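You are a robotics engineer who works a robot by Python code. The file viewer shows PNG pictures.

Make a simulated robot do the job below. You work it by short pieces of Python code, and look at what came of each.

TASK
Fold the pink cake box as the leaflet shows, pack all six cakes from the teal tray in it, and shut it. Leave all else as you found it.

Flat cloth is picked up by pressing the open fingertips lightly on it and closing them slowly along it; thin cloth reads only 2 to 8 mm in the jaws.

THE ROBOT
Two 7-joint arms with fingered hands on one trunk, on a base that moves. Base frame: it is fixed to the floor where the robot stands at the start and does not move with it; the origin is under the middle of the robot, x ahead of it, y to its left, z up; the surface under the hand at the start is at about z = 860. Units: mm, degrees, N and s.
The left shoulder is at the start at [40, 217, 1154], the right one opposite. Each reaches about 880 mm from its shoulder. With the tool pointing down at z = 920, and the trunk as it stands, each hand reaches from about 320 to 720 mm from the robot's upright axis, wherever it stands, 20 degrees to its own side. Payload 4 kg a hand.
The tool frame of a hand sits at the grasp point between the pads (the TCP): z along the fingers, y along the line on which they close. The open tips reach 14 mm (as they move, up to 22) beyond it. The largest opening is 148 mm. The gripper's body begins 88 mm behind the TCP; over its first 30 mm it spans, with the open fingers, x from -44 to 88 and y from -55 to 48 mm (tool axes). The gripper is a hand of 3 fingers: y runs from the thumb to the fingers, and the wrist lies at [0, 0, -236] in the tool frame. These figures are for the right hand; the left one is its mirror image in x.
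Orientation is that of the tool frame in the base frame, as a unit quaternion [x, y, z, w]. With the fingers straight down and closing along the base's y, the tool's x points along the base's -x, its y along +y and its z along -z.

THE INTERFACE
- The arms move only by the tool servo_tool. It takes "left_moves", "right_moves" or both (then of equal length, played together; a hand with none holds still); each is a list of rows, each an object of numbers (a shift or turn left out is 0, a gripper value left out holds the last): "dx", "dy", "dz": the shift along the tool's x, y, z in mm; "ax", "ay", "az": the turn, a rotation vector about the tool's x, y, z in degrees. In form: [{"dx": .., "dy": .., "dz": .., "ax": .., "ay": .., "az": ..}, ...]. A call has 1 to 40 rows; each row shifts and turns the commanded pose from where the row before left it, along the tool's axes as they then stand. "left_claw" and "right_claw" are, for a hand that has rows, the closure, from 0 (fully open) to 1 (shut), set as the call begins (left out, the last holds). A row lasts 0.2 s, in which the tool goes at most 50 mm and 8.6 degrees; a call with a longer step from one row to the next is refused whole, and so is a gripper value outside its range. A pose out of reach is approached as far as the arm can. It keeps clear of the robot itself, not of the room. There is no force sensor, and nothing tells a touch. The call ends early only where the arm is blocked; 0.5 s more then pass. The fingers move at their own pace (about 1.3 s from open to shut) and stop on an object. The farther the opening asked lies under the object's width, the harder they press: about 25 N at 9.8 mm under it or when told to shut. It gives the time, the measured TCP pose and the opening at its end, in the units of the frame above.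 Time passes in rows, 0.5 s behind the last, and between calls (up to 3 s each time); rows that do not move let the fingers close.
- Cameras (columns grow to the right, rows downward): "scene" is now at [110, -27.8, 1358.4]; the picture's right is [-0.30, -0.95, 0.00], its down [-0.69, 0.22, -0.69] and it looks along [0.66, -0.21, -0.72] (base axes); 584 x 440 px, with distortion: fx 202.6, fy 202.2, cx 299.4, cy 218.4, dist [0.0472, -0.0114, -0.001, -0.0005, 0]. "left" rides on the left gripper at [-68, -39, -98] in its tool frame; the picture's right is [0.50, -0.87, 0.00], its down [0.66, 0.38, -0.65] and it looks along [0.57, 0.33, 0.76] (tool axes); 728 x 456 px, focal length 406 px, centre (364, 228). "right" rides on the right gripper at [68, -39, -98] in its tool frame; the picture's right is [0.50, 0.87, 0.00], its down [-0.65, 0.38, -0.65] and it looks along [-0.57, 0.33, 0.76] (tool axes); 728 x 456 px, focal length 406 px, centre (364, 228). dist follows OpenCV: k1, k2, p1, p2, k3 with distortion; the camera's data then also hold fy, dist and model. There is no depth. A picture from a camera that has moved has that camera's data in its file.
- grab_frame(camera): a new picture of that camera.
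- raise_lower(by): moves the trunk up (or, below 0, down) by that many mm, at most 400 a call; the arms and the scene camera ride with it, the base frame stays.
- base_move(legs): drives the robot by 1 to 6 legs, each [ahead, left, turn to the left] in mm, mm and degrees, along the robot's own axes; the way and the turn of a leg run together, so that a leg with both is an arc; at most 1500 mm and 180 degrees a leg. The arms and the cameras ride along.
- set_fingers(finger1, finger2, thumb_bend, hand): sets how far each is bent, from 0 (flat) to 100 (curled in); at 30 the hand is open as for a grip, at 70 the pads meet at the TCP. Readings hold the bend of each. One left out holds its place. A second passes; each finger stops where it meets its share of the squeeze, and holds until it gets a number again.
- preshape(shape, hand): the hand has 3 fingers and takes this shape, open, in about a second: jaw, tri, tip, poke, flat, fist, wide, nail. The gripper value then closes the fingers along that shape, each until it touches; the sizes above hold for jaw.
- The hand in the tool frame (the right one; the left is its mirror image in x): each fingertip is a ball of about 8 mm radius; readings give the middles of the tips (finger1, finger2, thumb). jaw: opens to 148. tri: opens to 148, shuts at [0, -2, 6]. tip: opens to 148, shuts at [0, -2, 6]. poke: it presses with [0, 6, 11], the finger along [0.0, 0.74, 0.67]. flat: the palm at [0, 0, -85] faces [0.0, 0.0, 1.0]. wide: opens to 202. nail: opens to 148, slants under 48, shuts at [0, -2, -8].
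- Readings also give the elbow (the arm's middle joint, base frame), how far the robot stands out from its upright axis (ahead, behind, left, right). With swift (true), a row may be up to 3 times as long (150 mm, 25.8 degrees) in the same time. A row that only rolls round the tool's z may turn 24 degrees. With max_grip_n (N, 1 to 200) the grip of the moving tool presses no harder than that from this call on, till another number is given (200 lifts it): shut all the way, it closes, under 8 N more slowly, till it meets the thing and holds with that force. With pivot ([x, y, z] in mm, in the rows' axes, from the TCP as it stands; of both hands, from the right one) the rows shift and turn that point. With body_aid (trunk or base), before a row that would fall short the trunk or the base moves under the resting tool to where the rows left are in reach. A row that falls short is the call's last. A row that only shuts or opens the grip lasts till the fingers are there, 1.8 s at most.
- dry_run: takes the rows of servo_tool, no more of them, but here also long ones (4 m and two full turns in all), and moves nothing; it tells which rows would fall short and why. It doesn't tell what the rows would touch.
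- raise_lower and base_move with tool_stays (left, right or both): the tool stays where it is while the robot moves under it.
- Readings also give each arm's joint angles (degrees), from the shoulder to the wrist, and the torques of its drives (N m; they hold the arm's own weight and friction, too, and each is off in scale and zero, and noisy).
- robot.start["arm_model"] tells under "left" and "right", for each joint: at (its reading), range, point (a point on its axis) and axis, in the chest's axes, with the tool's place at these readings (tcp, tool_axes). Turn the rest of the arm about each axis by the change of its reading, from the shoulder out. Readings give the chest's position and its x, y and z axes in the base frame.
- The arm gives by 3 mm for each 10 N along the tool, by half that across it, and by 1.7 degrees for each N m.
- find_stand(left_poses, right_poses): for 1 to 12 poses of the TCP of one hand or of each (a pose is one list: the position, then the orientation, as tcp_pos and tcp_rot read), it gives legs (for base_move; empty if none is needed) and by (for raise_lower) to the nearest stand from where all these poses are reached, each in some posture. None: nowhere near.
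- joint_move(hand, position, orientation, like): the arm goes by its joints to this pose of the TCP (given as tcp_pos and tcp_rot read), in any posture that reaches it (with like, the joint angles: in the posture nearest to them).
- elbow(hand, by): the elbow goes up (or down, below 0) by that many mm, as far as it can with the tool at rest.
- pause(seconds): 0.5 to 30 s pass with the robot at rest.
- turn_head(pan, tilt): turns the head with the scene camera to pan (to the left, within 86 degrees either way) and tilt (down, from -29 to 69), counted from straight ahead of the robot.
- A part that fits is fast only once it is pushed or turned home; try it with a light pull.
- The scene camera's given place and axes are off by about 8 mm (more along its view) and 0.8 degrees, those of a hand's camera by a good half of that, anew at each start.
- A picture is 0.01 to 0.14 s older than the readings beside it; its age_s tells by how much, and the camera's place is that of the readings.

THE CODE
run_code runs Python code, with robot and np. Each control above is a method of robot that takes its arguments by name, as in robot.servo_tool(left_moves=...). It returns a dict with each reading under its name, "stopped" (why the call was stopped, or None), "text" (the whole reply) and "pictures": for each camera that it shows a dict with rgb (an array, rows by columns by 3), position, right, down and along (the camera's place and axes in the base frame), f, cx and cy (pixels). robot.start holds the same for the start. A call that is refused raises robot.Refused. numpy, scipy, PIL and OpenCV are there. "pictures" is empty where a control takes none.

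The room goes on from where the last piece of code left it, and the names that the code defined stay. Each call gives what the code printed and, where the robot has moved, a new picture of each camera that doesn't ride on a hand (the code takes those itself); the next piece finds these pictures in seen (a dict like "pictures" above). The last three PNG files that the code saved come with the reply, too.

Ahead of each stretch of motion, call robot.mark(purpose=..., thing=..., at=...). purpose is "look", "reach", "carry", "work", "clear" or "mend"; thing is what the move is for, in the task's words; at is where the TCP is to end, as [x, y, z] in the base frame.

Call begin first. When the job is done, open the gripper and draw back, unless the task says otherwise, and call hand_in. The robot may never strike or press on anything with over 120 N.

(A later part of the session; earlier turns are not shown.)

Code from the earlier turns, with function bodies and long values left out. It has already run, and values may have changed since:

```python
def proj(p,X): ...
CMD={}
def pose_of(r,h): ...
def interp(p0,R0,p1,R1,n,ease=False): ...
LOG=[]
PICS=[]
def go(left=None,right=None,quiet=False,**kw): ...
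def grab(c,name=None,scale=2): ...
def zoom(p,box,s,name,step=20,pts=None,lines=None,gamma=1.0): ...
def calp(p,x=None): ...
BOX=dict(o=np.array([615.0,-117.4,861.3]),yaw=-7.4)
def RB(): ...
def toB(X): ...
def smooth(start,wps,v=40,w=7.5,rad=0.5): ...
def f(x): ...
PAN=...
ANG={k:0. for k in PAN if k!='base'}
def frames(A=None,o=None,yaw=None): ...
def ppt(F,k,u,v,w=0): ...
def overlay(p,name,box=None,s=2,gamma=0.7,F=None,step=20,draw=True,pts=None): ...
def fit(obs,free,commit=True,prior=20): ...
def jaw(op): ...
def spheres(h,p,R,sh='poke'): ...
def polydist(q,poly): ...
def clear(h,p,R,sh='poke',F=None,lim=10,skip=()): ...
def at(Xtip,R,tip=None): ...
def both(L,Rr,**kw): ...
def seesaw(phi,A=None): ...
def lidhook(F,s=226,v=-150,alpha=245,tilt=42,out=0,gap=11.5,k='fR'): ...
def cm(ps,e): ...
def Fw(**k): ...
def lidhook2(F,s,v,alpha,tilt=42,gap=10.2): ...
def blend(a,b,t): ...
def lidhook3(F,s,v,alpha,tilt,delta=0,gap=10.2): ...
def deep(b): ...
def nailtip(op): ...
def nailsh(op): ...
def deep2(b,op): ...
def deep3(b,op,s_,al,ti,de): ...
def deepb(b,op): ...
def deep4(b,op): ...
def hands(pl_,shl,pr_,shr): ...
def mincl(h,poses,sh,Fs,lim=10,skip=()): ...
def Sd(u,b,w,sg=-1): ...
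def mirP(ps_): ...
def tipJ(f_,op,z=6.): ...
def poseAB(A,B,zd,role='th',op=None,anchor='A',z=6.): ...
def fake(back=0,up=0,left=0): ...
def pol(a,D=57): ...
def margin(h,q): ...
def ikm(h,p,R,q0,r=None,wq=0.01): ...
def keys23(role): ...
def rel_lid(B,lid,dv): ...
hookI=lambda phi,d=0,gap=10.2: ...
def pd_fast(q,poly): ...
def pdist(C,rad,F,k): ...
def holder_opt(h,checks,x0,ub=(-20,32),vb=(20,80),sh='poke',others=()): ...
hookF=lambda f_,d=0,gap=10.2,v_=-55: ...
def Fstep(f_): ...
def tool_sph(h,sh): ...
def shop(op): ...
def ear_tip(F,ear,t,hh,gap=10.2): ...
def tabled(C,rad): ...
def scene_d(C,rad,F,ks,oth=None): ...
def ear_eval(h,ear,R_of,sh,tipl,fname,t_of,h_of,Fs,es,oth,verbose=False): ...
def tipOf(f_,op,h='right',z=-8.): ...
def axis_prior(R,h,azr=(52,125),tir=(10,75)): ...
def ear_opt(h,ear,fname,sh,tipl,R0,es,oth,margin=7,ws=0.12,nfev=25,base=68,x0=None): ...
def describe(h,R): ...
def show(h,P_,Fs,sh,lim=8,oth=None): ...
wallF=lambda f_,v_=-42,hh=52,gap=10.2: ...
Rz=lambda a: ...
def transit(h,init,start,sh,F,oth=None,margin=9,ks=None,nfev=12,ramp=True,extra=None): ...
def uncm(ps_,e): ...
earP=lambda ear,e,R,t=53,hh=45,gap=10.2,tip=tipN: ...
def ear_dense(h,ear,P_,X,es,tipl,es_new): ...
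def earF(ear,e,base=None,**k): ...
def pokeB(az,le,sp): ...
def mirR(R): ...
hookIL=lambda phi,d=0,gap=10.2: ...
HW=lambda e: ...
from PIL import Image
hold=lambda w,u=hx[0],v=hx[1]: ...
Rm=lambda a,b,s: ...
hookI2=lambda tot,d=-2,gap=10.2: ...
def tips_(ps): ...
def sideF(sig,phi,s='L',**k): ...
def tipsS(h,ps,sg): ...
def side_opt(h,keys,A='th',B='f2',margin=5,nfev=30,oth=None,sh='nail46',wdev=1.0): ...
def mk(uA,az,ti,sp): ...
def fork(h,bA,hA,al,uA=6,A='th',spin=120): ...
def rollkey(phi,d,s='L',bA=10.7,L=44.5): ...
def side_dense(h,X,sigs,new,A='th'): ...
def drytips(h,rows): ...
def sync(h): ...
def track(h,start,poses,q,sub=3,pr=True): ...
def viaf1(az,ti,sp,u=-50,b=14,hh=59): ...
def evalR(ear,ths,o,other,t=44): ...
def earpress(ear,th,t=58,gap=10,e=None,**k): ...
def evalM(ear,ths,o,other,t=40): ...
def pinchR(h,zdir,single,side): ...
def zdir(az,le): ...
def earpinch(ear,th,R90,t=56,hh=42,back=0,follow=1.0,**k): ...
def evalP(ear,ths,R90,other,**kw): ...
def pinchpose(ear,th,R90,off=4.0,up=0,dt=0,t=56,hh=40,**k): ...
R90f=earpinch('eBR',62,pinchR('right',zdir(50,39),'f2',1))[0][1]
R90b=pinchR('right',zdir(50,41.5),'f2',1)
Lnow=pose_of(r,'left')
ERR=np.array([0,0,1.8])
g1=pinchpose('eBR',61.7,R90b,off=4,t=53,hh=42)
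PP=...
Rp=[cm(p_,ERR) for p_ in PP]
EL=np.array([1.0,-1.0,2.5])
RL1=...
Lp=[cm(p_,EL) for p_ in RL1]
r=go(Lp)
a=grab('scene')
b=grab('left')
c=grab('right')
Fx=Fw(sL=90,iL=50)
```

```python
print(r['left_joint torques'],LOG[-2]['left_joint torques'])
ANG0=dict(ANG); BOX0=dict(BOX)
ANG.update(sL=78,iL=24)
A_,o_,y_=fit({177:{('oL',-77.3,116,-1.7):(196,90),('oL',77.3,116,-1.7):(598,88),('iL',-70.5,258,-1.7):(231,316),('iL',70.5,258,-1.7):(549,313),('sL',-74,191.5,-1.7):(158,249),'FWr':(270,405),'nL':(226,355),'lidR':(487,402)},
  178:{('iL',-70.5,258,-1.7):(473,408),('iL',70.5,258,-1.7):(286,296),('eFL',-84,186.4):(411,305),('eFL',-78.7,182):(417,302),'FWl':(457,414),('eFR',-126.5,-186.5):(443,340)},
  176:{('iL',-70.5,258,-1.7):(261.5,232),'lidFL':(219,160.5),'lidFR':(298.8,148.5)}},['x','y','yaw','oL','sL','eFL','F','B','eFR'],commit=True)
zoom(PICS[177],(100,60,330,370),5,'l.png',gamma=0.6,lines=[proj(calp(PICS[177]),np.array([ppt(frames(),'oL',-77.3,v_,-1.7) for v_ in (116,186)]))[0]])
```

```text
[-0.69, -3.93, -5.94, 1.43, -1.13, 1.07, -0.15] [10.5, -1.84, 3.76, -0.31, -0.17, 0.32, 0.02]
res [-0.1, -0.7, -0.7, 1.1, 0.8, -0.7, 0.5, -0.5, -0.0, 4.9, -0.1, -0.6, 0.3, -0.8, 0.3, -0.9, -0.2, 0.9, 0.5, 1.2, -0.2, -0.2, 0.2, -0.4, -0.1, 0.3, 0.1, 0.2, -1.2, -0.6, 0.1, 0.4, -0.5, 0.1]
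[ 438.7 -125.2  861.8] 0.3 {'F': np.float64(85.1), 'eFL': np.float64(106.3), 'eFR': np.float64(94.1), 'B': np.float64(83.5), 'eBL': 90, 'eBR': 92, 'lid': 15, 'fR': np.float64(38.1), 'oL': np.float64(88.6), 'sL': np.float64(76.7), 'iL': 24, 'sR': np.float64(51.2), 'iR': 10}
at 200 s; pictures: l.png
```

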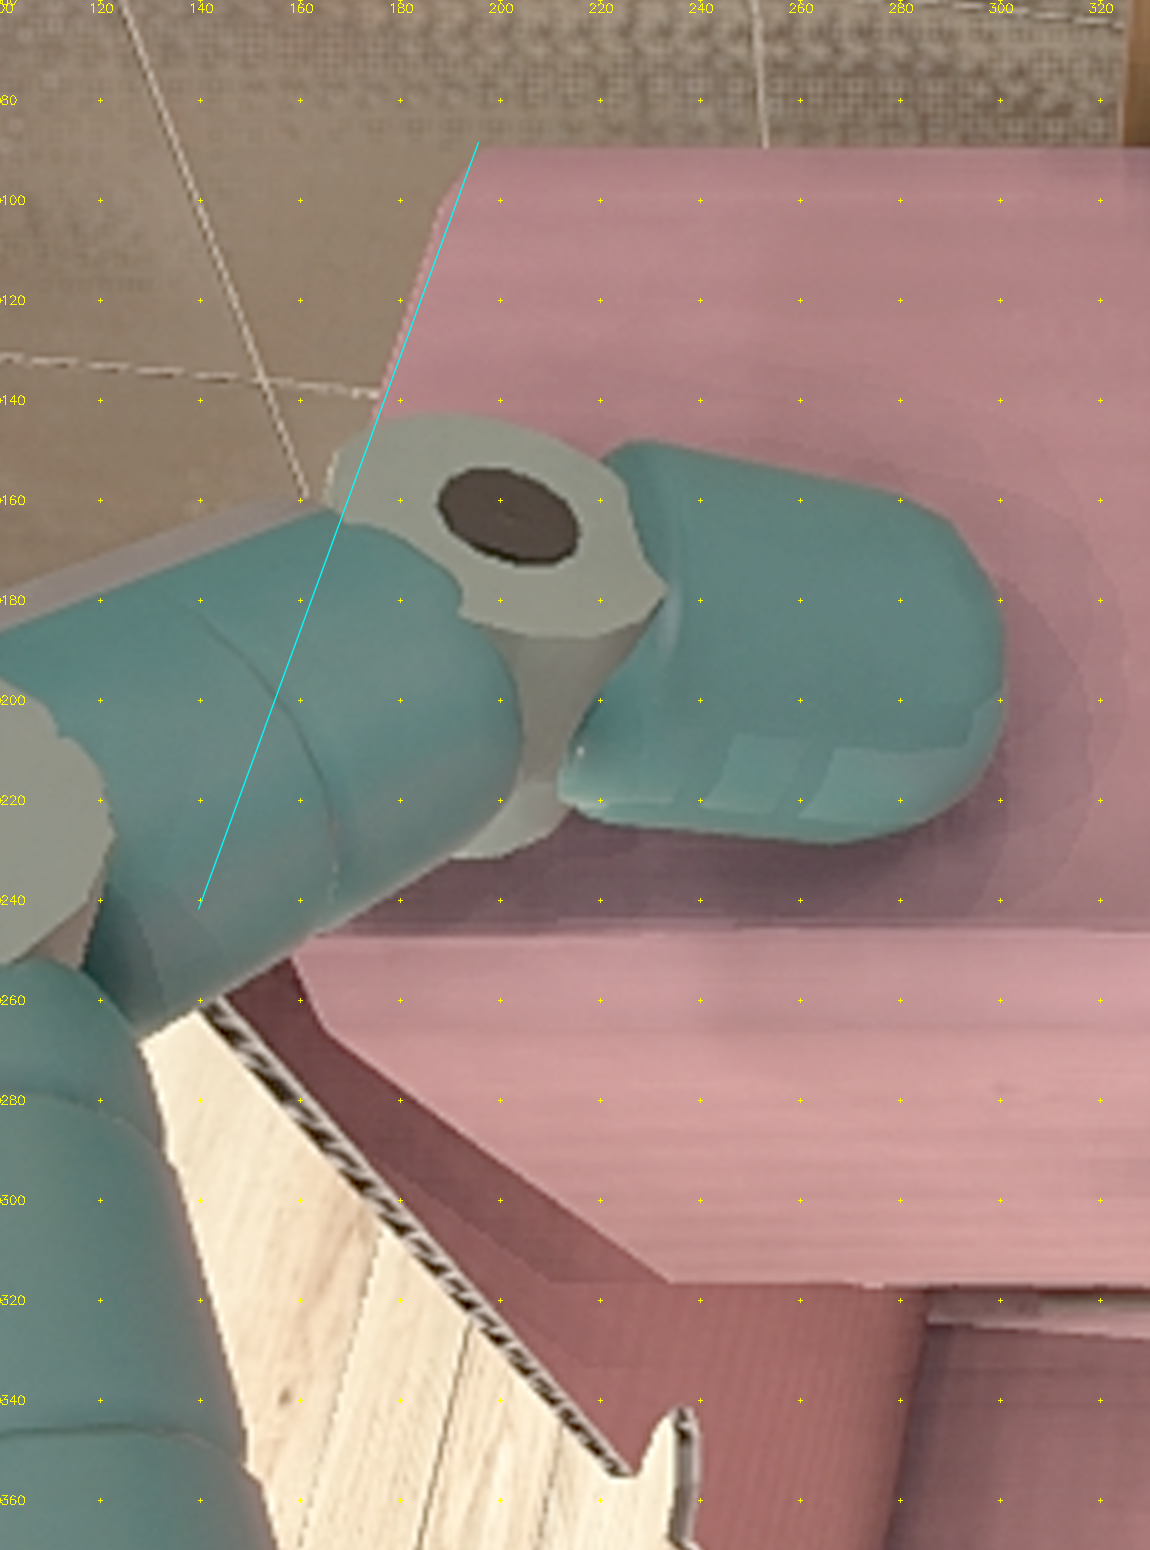

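```python
keep=(dict(ANG),dict(BOX))
def earlines(p,F,ear,col=None):
    P_=np.array([ppt(F,ear,*q) for q in PAN[ear][3]+PAN[ear][3][:1]]); return proj(calp(p),P_)[0]
ims=[]
for pid,box,ang,bx in [(169,(330,260,440,370),dict(F=85.1),dict(o=np.array([441,-123.7,861.8]),yaw=1.35)),(172,(410,235,520,345),dict(F=81.3),dict(o=np.array([440.2,-123.9,861.8]),yaw=1.1)),(175,(370,300,480,410),dict(F=81.3),dict(o=np.array([439.5,-124.3,861.8]),yaw=0.7))]:
    BOX.update(bx); L_=[earlines(PICS[pid],Fw(eFL=e_,**ang),'eFL') for e_ in (88,106)]
    ims.append(np.vstack([zoom(PICS[pid],box,5.5,None,gamma=0.4,step=0),zoom(PICS[pid],box,5.5,None,gamma=0.4,lines=L_,step=0)]))
ANG.update(keep[0]); BOX.update(keep[1])
Image.fromarray(np.hstack(ims)).save('e.png')
```

```text
at 200 s; pictures: e.png
```

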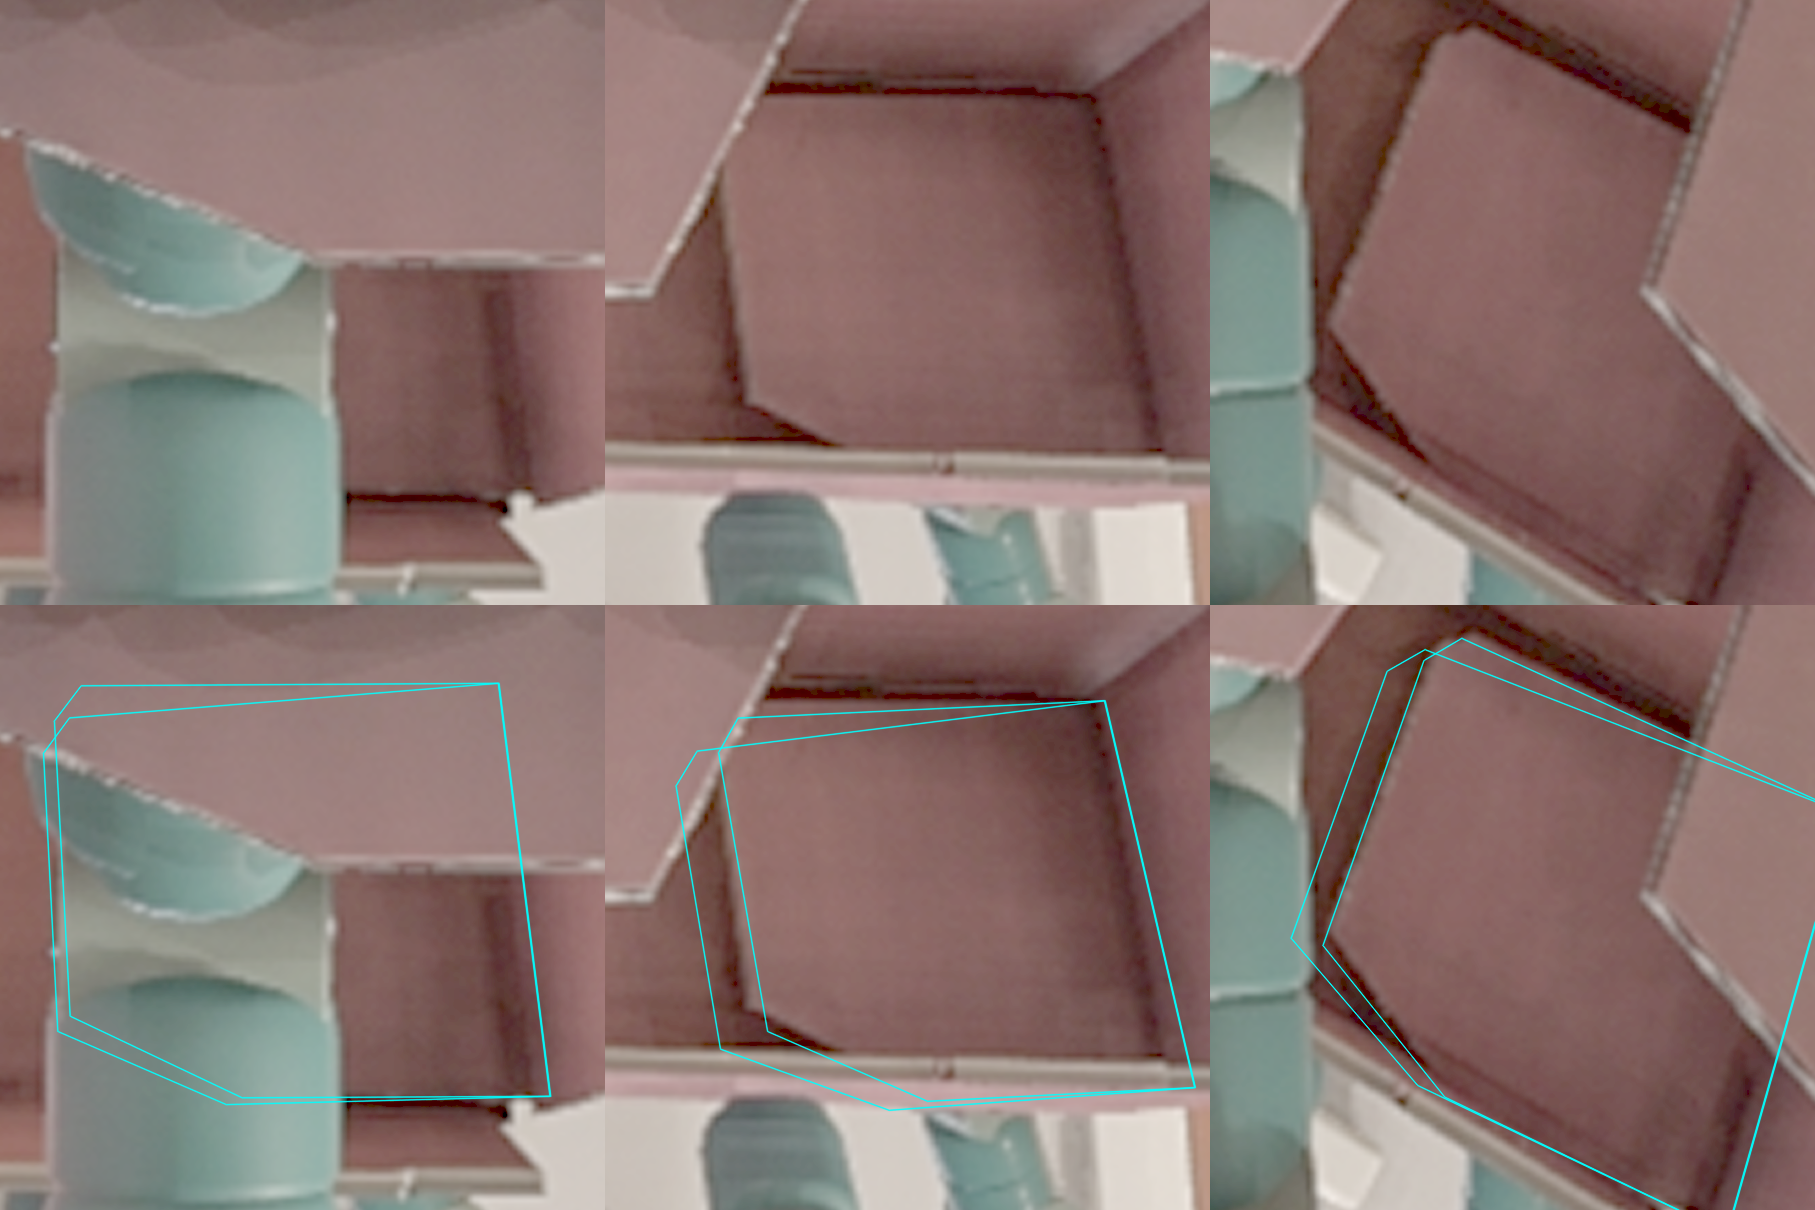

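```python
print(tipsS('left',pose_of(r,'left'),1))
Lk=viaf1(-90,27,120,-40,14.5,57.5)
Lp=interp(*CMD['left'],*cm(viaf1(-90,20,120,-40,11.5,55),EL),2)+interp(*cm(viaf1(-90,20,120,-40,11.5,55),EL),*cm(Lk,EL),2)
robot.mark(purpose='mend',thing='left side wall of the pink cake box (ease off so the ears can swing out)',at=Lp[-1][0].round().tolist())
r=go(Lp); print(r['left_fingertips'], tipsS('left',pose_of(r,'left'),1), r['left_joint torques'])
a=grab('scene'); b=grab('left'); c=grab('right'); Fx=Fw(oL=86,sL=72,iL=20,F=82,eFL=100)
overlay(b,'l.png',s=2,F=Fx); 
Image.fromarray(np.vstack([zoom(PICS[175],(260,270,520,440),6,None,gamma=0.45),zoom(c,(260,270,520,440),6,None,gamma=0.45)])[::1]).resize((1170,1530)).save('r.png')
```

```text
{'th': [12, 9, 60], 'f1': [-39, 8, 59], 'f2': [-13, -35, 71]}
left [424.3 -13.2 920.6] err [ 1.7 -2.2  4. ] [-0.3 -0.2  0.1] w 49.5 bend [62.0, 60.0, 51.0] q [108, 36, -121, 103, -78, 50, 76]
right [ 469.8 -241.5  894.4] err [-0.3  0.3  0.6] [-0.3  0.4 -0.4] w 3.3 bend [76.0, 71.0, 63.0] q [52, 37, -44, 99, -134, 86, 32]
[[-26.3, 15.7, -9.1], [28.1, 17.2, -3.6], [0.5, -30.1, -8.0]] {'th': [12, 13, 59], 'f1': [-39, 13, 59], 'f2': [-13, -27, 80]} [10.63, -2.84, 4.28, 0.36, -0.21, 0.06, 0.12]
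pic scene 179
pic left 180
pic right 181
at 201 s; pictures: scene, l.png, r.png
```

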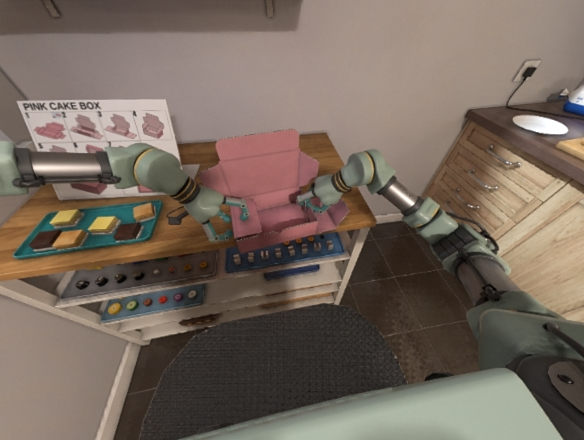

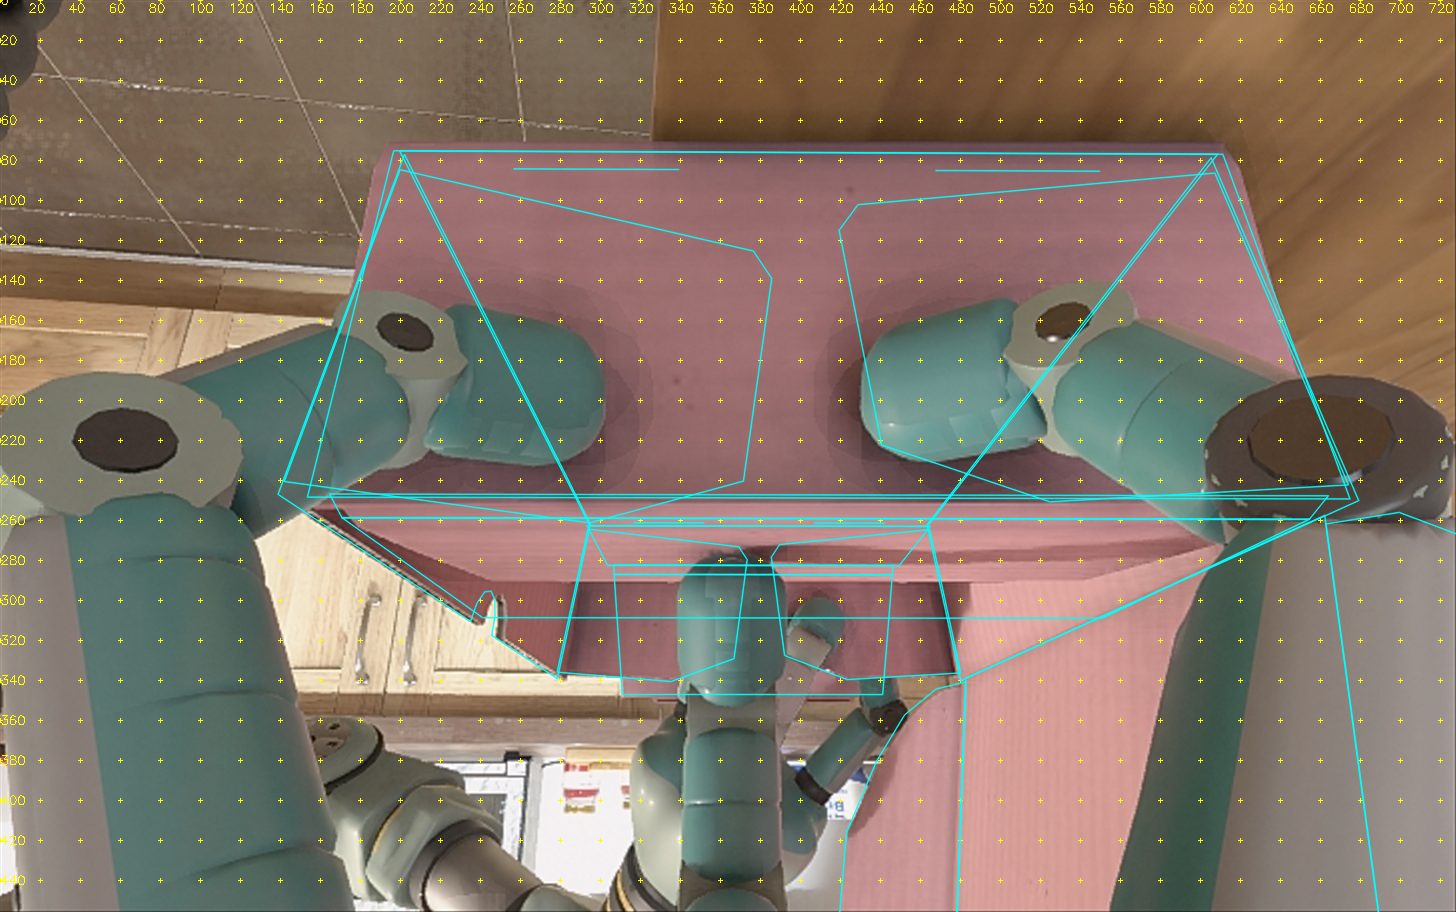

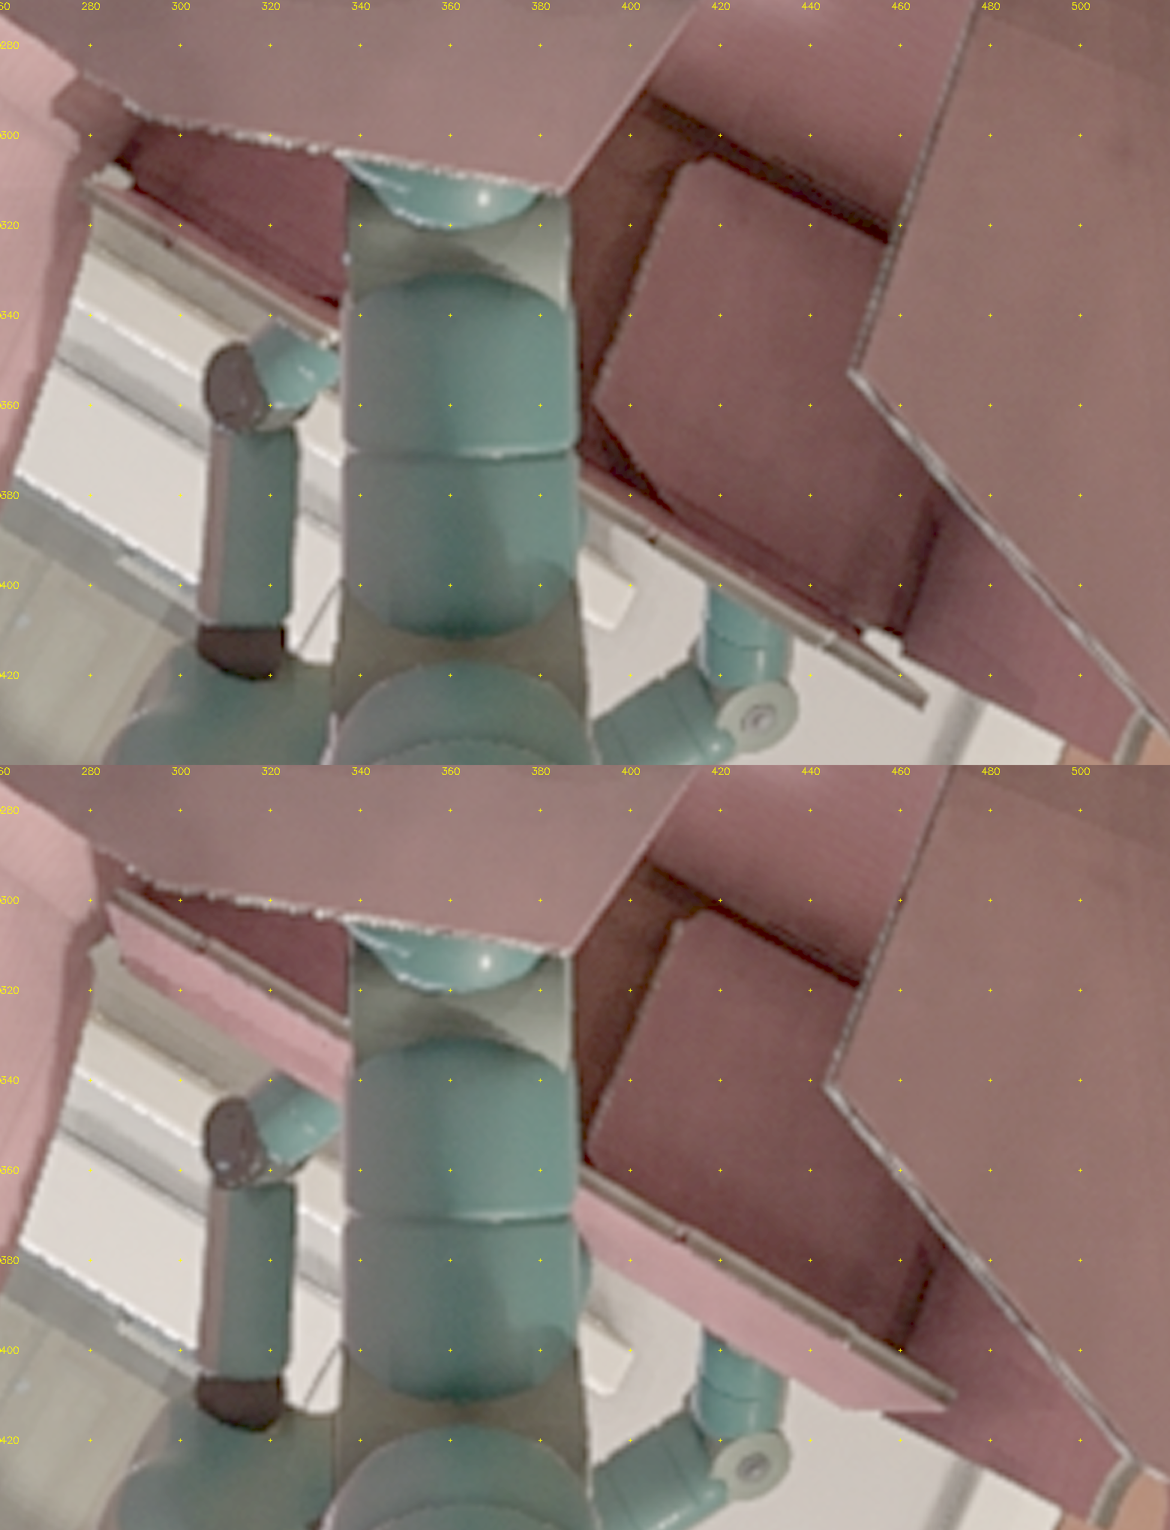

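```python
ANG.update(oL=86,sL=74,iL=18,F=82,B=82,eFL=104,eBR=83,eFR=92)
Fq=frames()
gF=pinchpose('eFR',82,R90f,off=5,t=50,hh=43)
ERR=np.array([-0.3,0.8,1.5]); stR=uncm(CMD['right'],ERR)
wps=[(stR[0]+RB().apply([-6,0,30]),Rm(stR[1],gF[1],0.2)),(gF[0]+RB().apply([10,0,38]),Rm(stR[1],gF[1],0.85)),gF+(13,)]
init=smooth(stR,wps,v=15,w=6)
TRr=transit('right',init,stR,'nail32',Fq,margin=5,ks=['F','B','eFR','eBR','lid','tuck','fR','iR'])
print([toB(p_[0]).round().tolist() for p_ in TRr]); print(mincl('right',TRr[1:],'nail32',Fq,lim=14), describe('right',gF[1]))
Lk=viaf1(-90,30.5,120,-40,14.5,58.5); EL=np.array([1.5,-1.6,3])
robot.mark(purpose='mend',thing='right front ear of the pink cake box (pinch it to draw the front wall upright)',at=gF[0].round().tolist())
r=go(interp(*CMD['left'],*cm(Lk,EL),2),[CMD['right']]+[cm(p_,ERR) for p_ in TRr],right_claw=0.78); print(r['left_fingertips'],tipsS('left',pose_of(r,'left'),1))
a=grab('scene'); b=grab('left'); c=grab('right'); Fx=Fq
overlay(b,'l.png',s=2,F=Fx); overlay(c,'r.png',s=2,F=Fx,gamma=0.55); overlay(c,'z.png',(200,250,480,400),6,gamma=0.4,draw=False)
```

```text
rows 10 max 14 4.2 {'eBR': (-0.8, 'f10', 1), 'fR': (4.8, 'th1', 4), 'eFR': (1.7, 'f20', 9)}
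[[29.0, -120.0, 40.0], [26.0, -123.0, 54.0], [20.0, -123.0, 64.0], [7.0, -121.0, 69.0], [-6.0, -119.0, 73.0], [-19.0, -116.0, 76.0], [-24.0, -115.0, 69.0], [-27.0, -114.0, 57.0], [-30.0, -113.0, 45.0], [-31.0, -113.0, 40.0]]
{'eBR:th0': 6.3, 'eBR:f10': 3.8, 'eBR:f20': 4.0, 'fR:th0': 5.0, 'fR:th1': 5.0, 'fR:th2': 8.8, 'eFR:f10': 3.9, 'eFR:f20': 1.9, 'eFR:th0': 6.5, 'eBR:th1': 8.1} (77, 30, -104)
left [423.9 -11.2 919.4] err [ 1.8 -0.8  1.2] [ 0.2 -0.   0.2] w 43.3 bend [62.0, 63.0, 51.0] q [107, 39, -120, 103, -77, 48, 74]
right [ 406.5 -236.1  902.1] err [-1.8  3.3  2. ] [-0.1 -0.2 -0.4] w 33.2 bend [66.0, 66.0, 55.0] q [60, 38, -51, 99, -128, 105, 38]
[[-26.3, 15.7, -9.1], [25.0, 14.9, -9.3], [0.5, -30.1, -8.0]] {'th': [12, 15, 57], 'f1': [-40, 15, 57], 'f2': [-14, -24, 80]}
pic scene 182
pic left 183
pic right 184
at 204 s; pictures: scene, l.png, r.png, z.png
```

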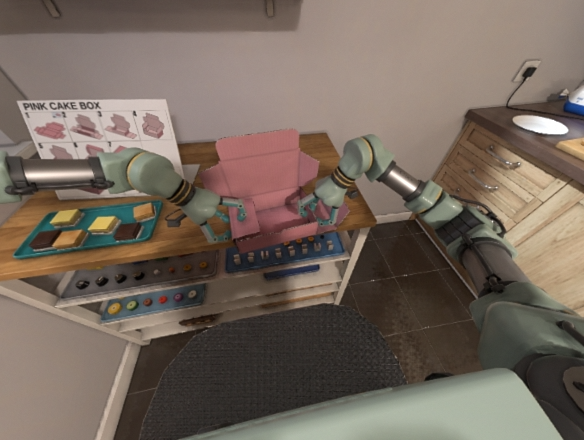

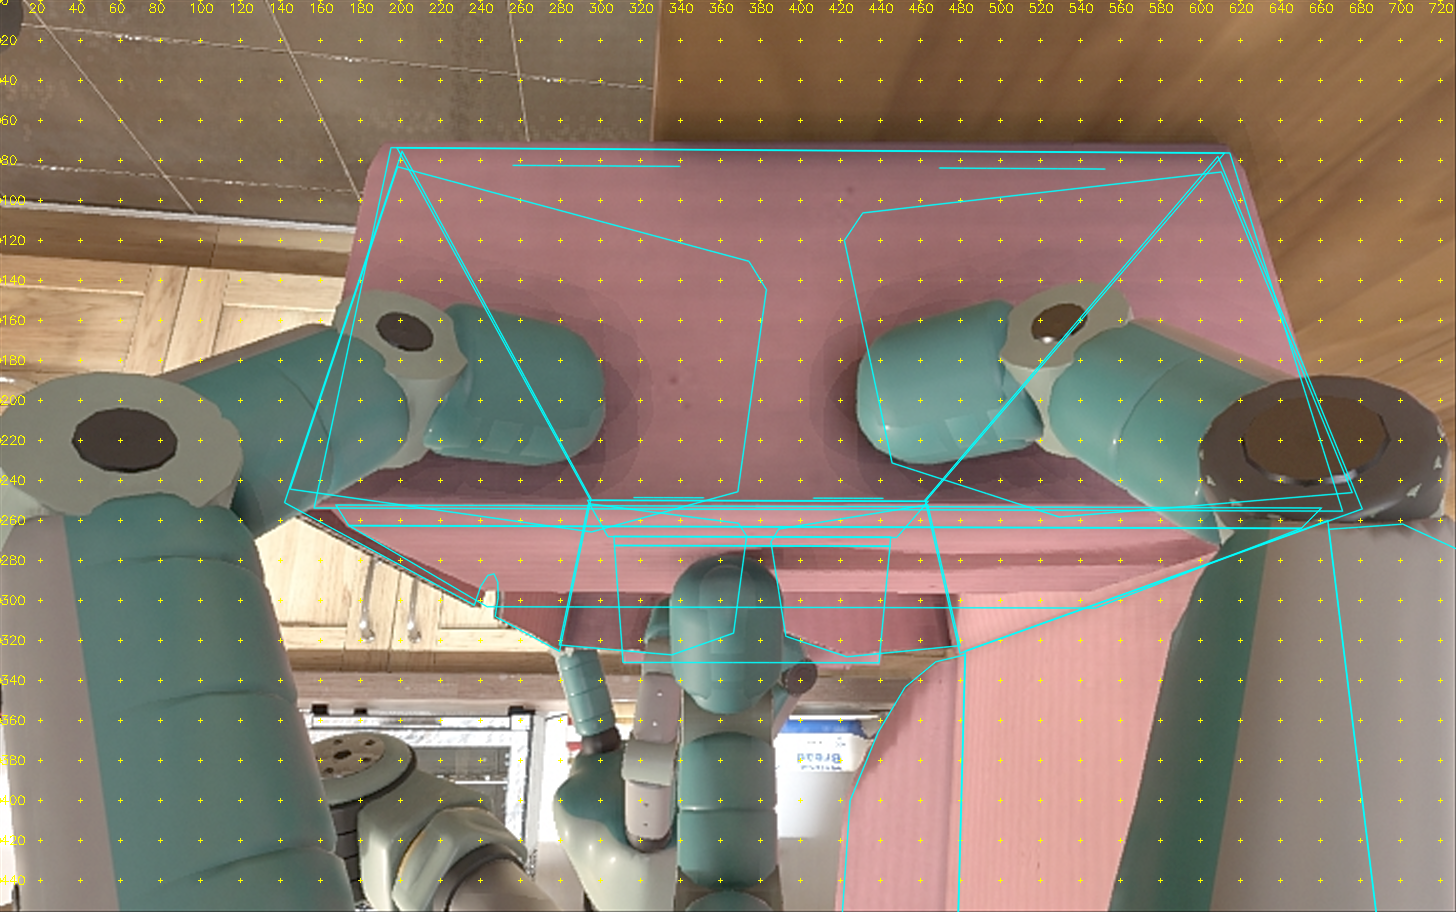

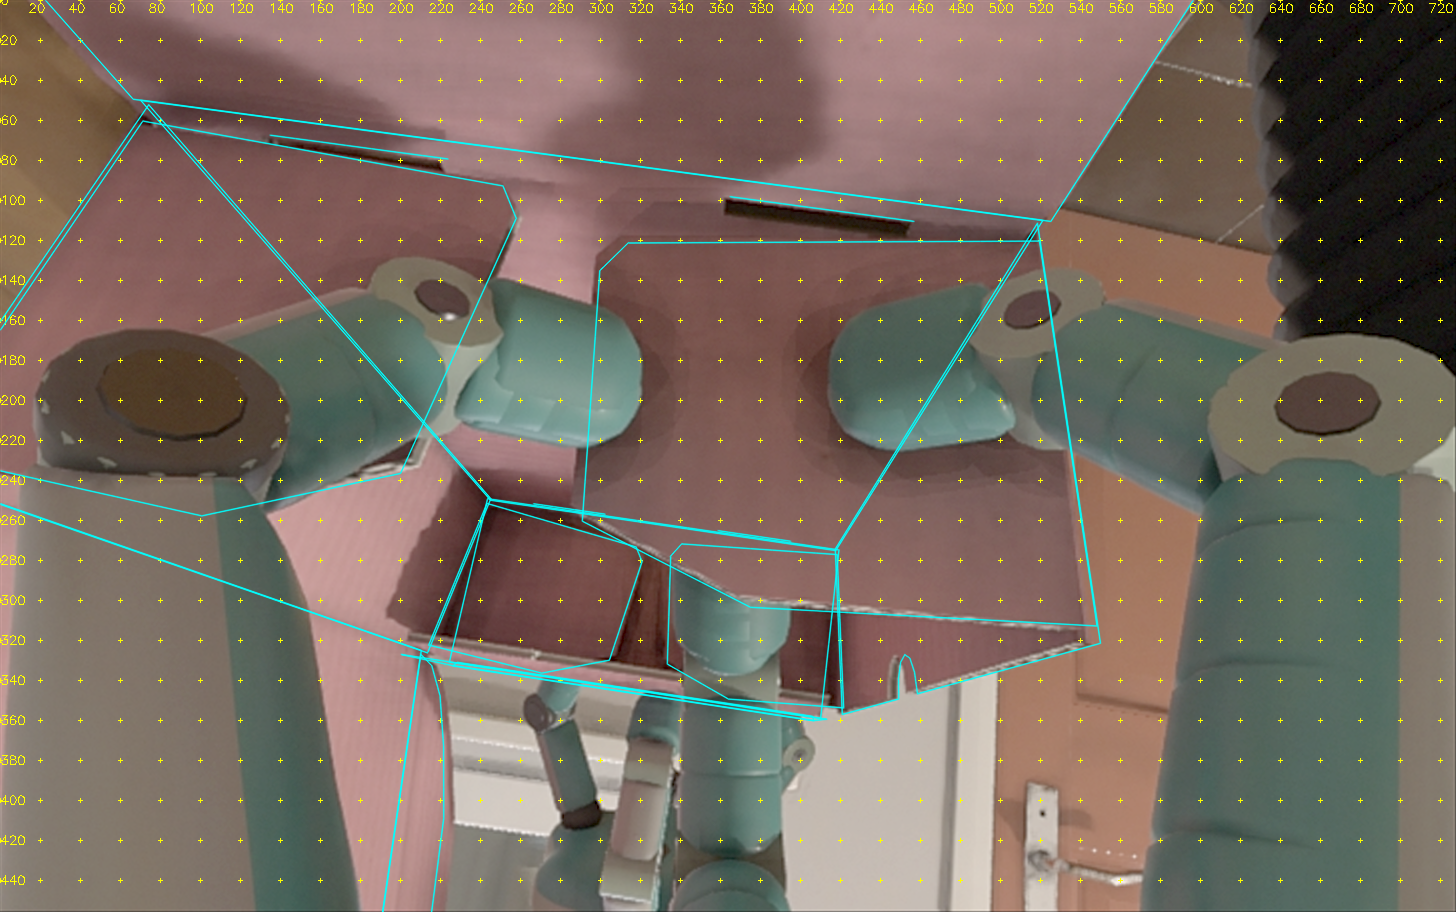

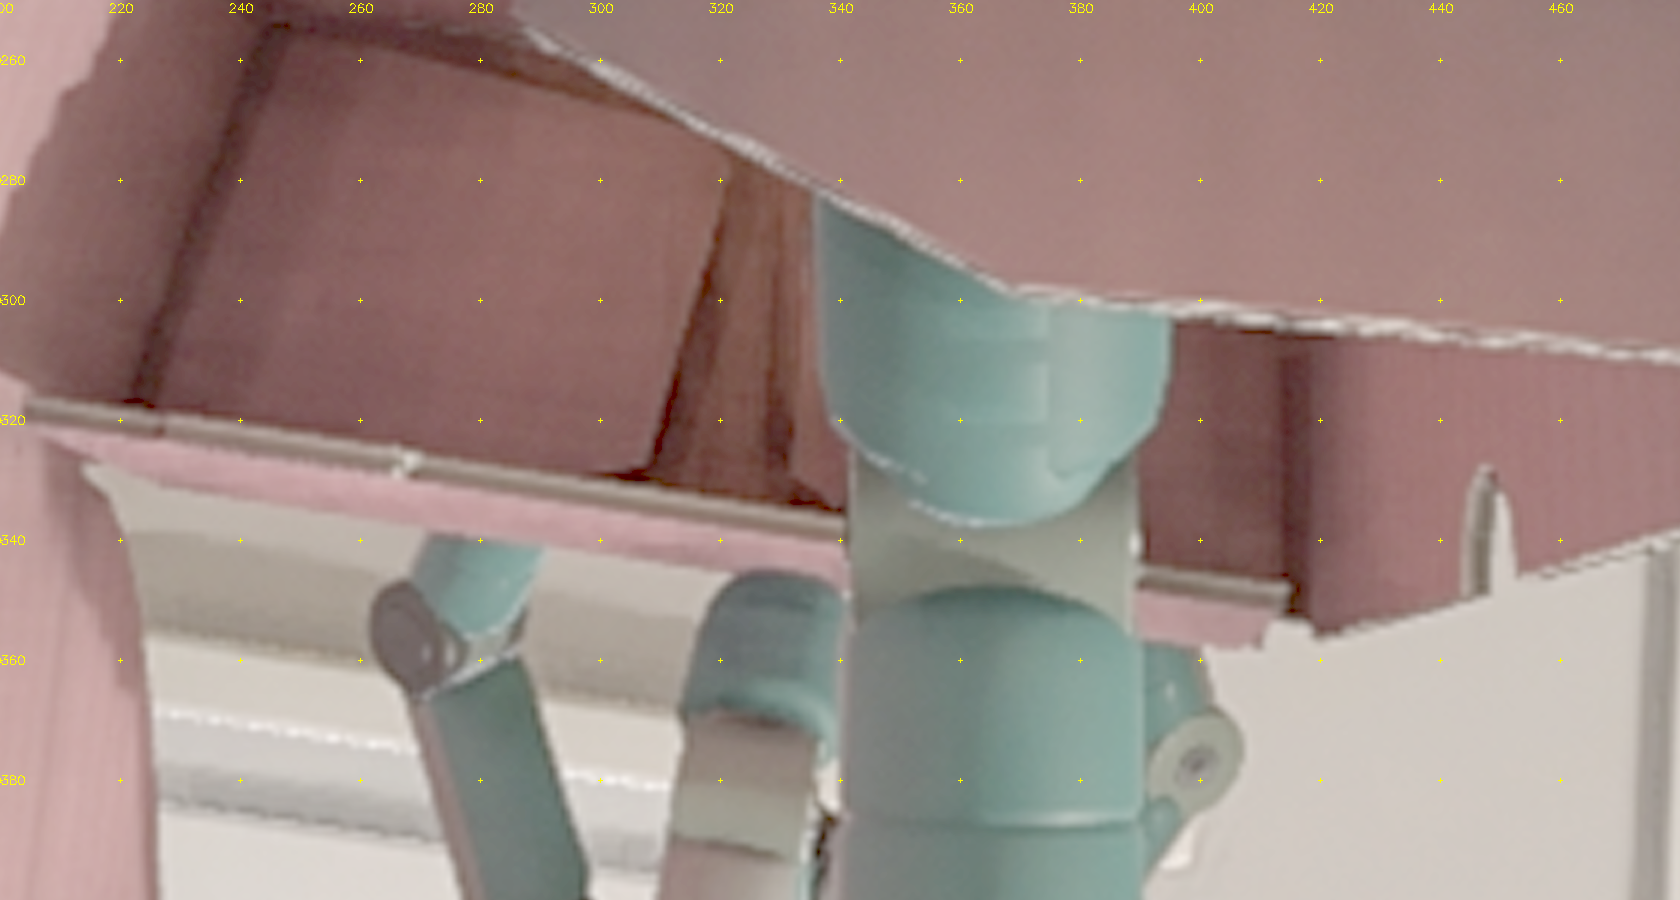

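```python
ERR=np.array([-1.6,2.4,2.4])
g1=pinchpose('eFR',83,R90f,off=4,t=50,hh=43)
PP=[g1]*3+[pinchpose('eFR',th_,R90f,off=4,t=50,hh=43,eFR=90) for th_ in (86,89,91)]
Rp=[cm(p_,ERR) for p_ in PP]
robot.mark(purpose='mend',thing='front wall of the pink cake box (upright, so the left front ear swings out)',at=Rp[-1][0].round().tolist())
r=go(None,Rp,right_claw=1.0,max_grip_n=12); print(r['right_fingertips'])
a=grab('scene'); b=grab('left'); c=grab('right'); Fx=Fw(F=89,eFL=90,eFR=90,sL=76,iL=19)
overlay(b,'l.png',s=2,F=Fx); overlay(c,'r.png',s=2,F=Fx,gamma=0.55); overlay(c,'z.png',(200,250,480,400),6,gamma=0.4,draw=False)
```

```text
left [423.9 -11.4 919.4] err [ 1.8 -1.   1.2] [ 0.2  0.2 -0. ] w 46.6 bend [62.0, 62.0, 51.0] q [106, 39, -120, 103, -77, 48, 74]
right [ 414.8 -240.7  892.1] err [-0.6  1.1 -0.1] [ 0.2 -0.1 -0.2] w 4.2 bend [75.0, 71.0, 64.0] q [64, 35, -55, 87, -124, 110, 33]
[[6.6, 2.9, -9.3], [-12.9, 8.8, -8.3], [-0.1, -7.2, -9.0]]
pic scene 185
pic left 186
pic right 187
at 206 s; pictures: scene, l.png, r.png, z.png
```

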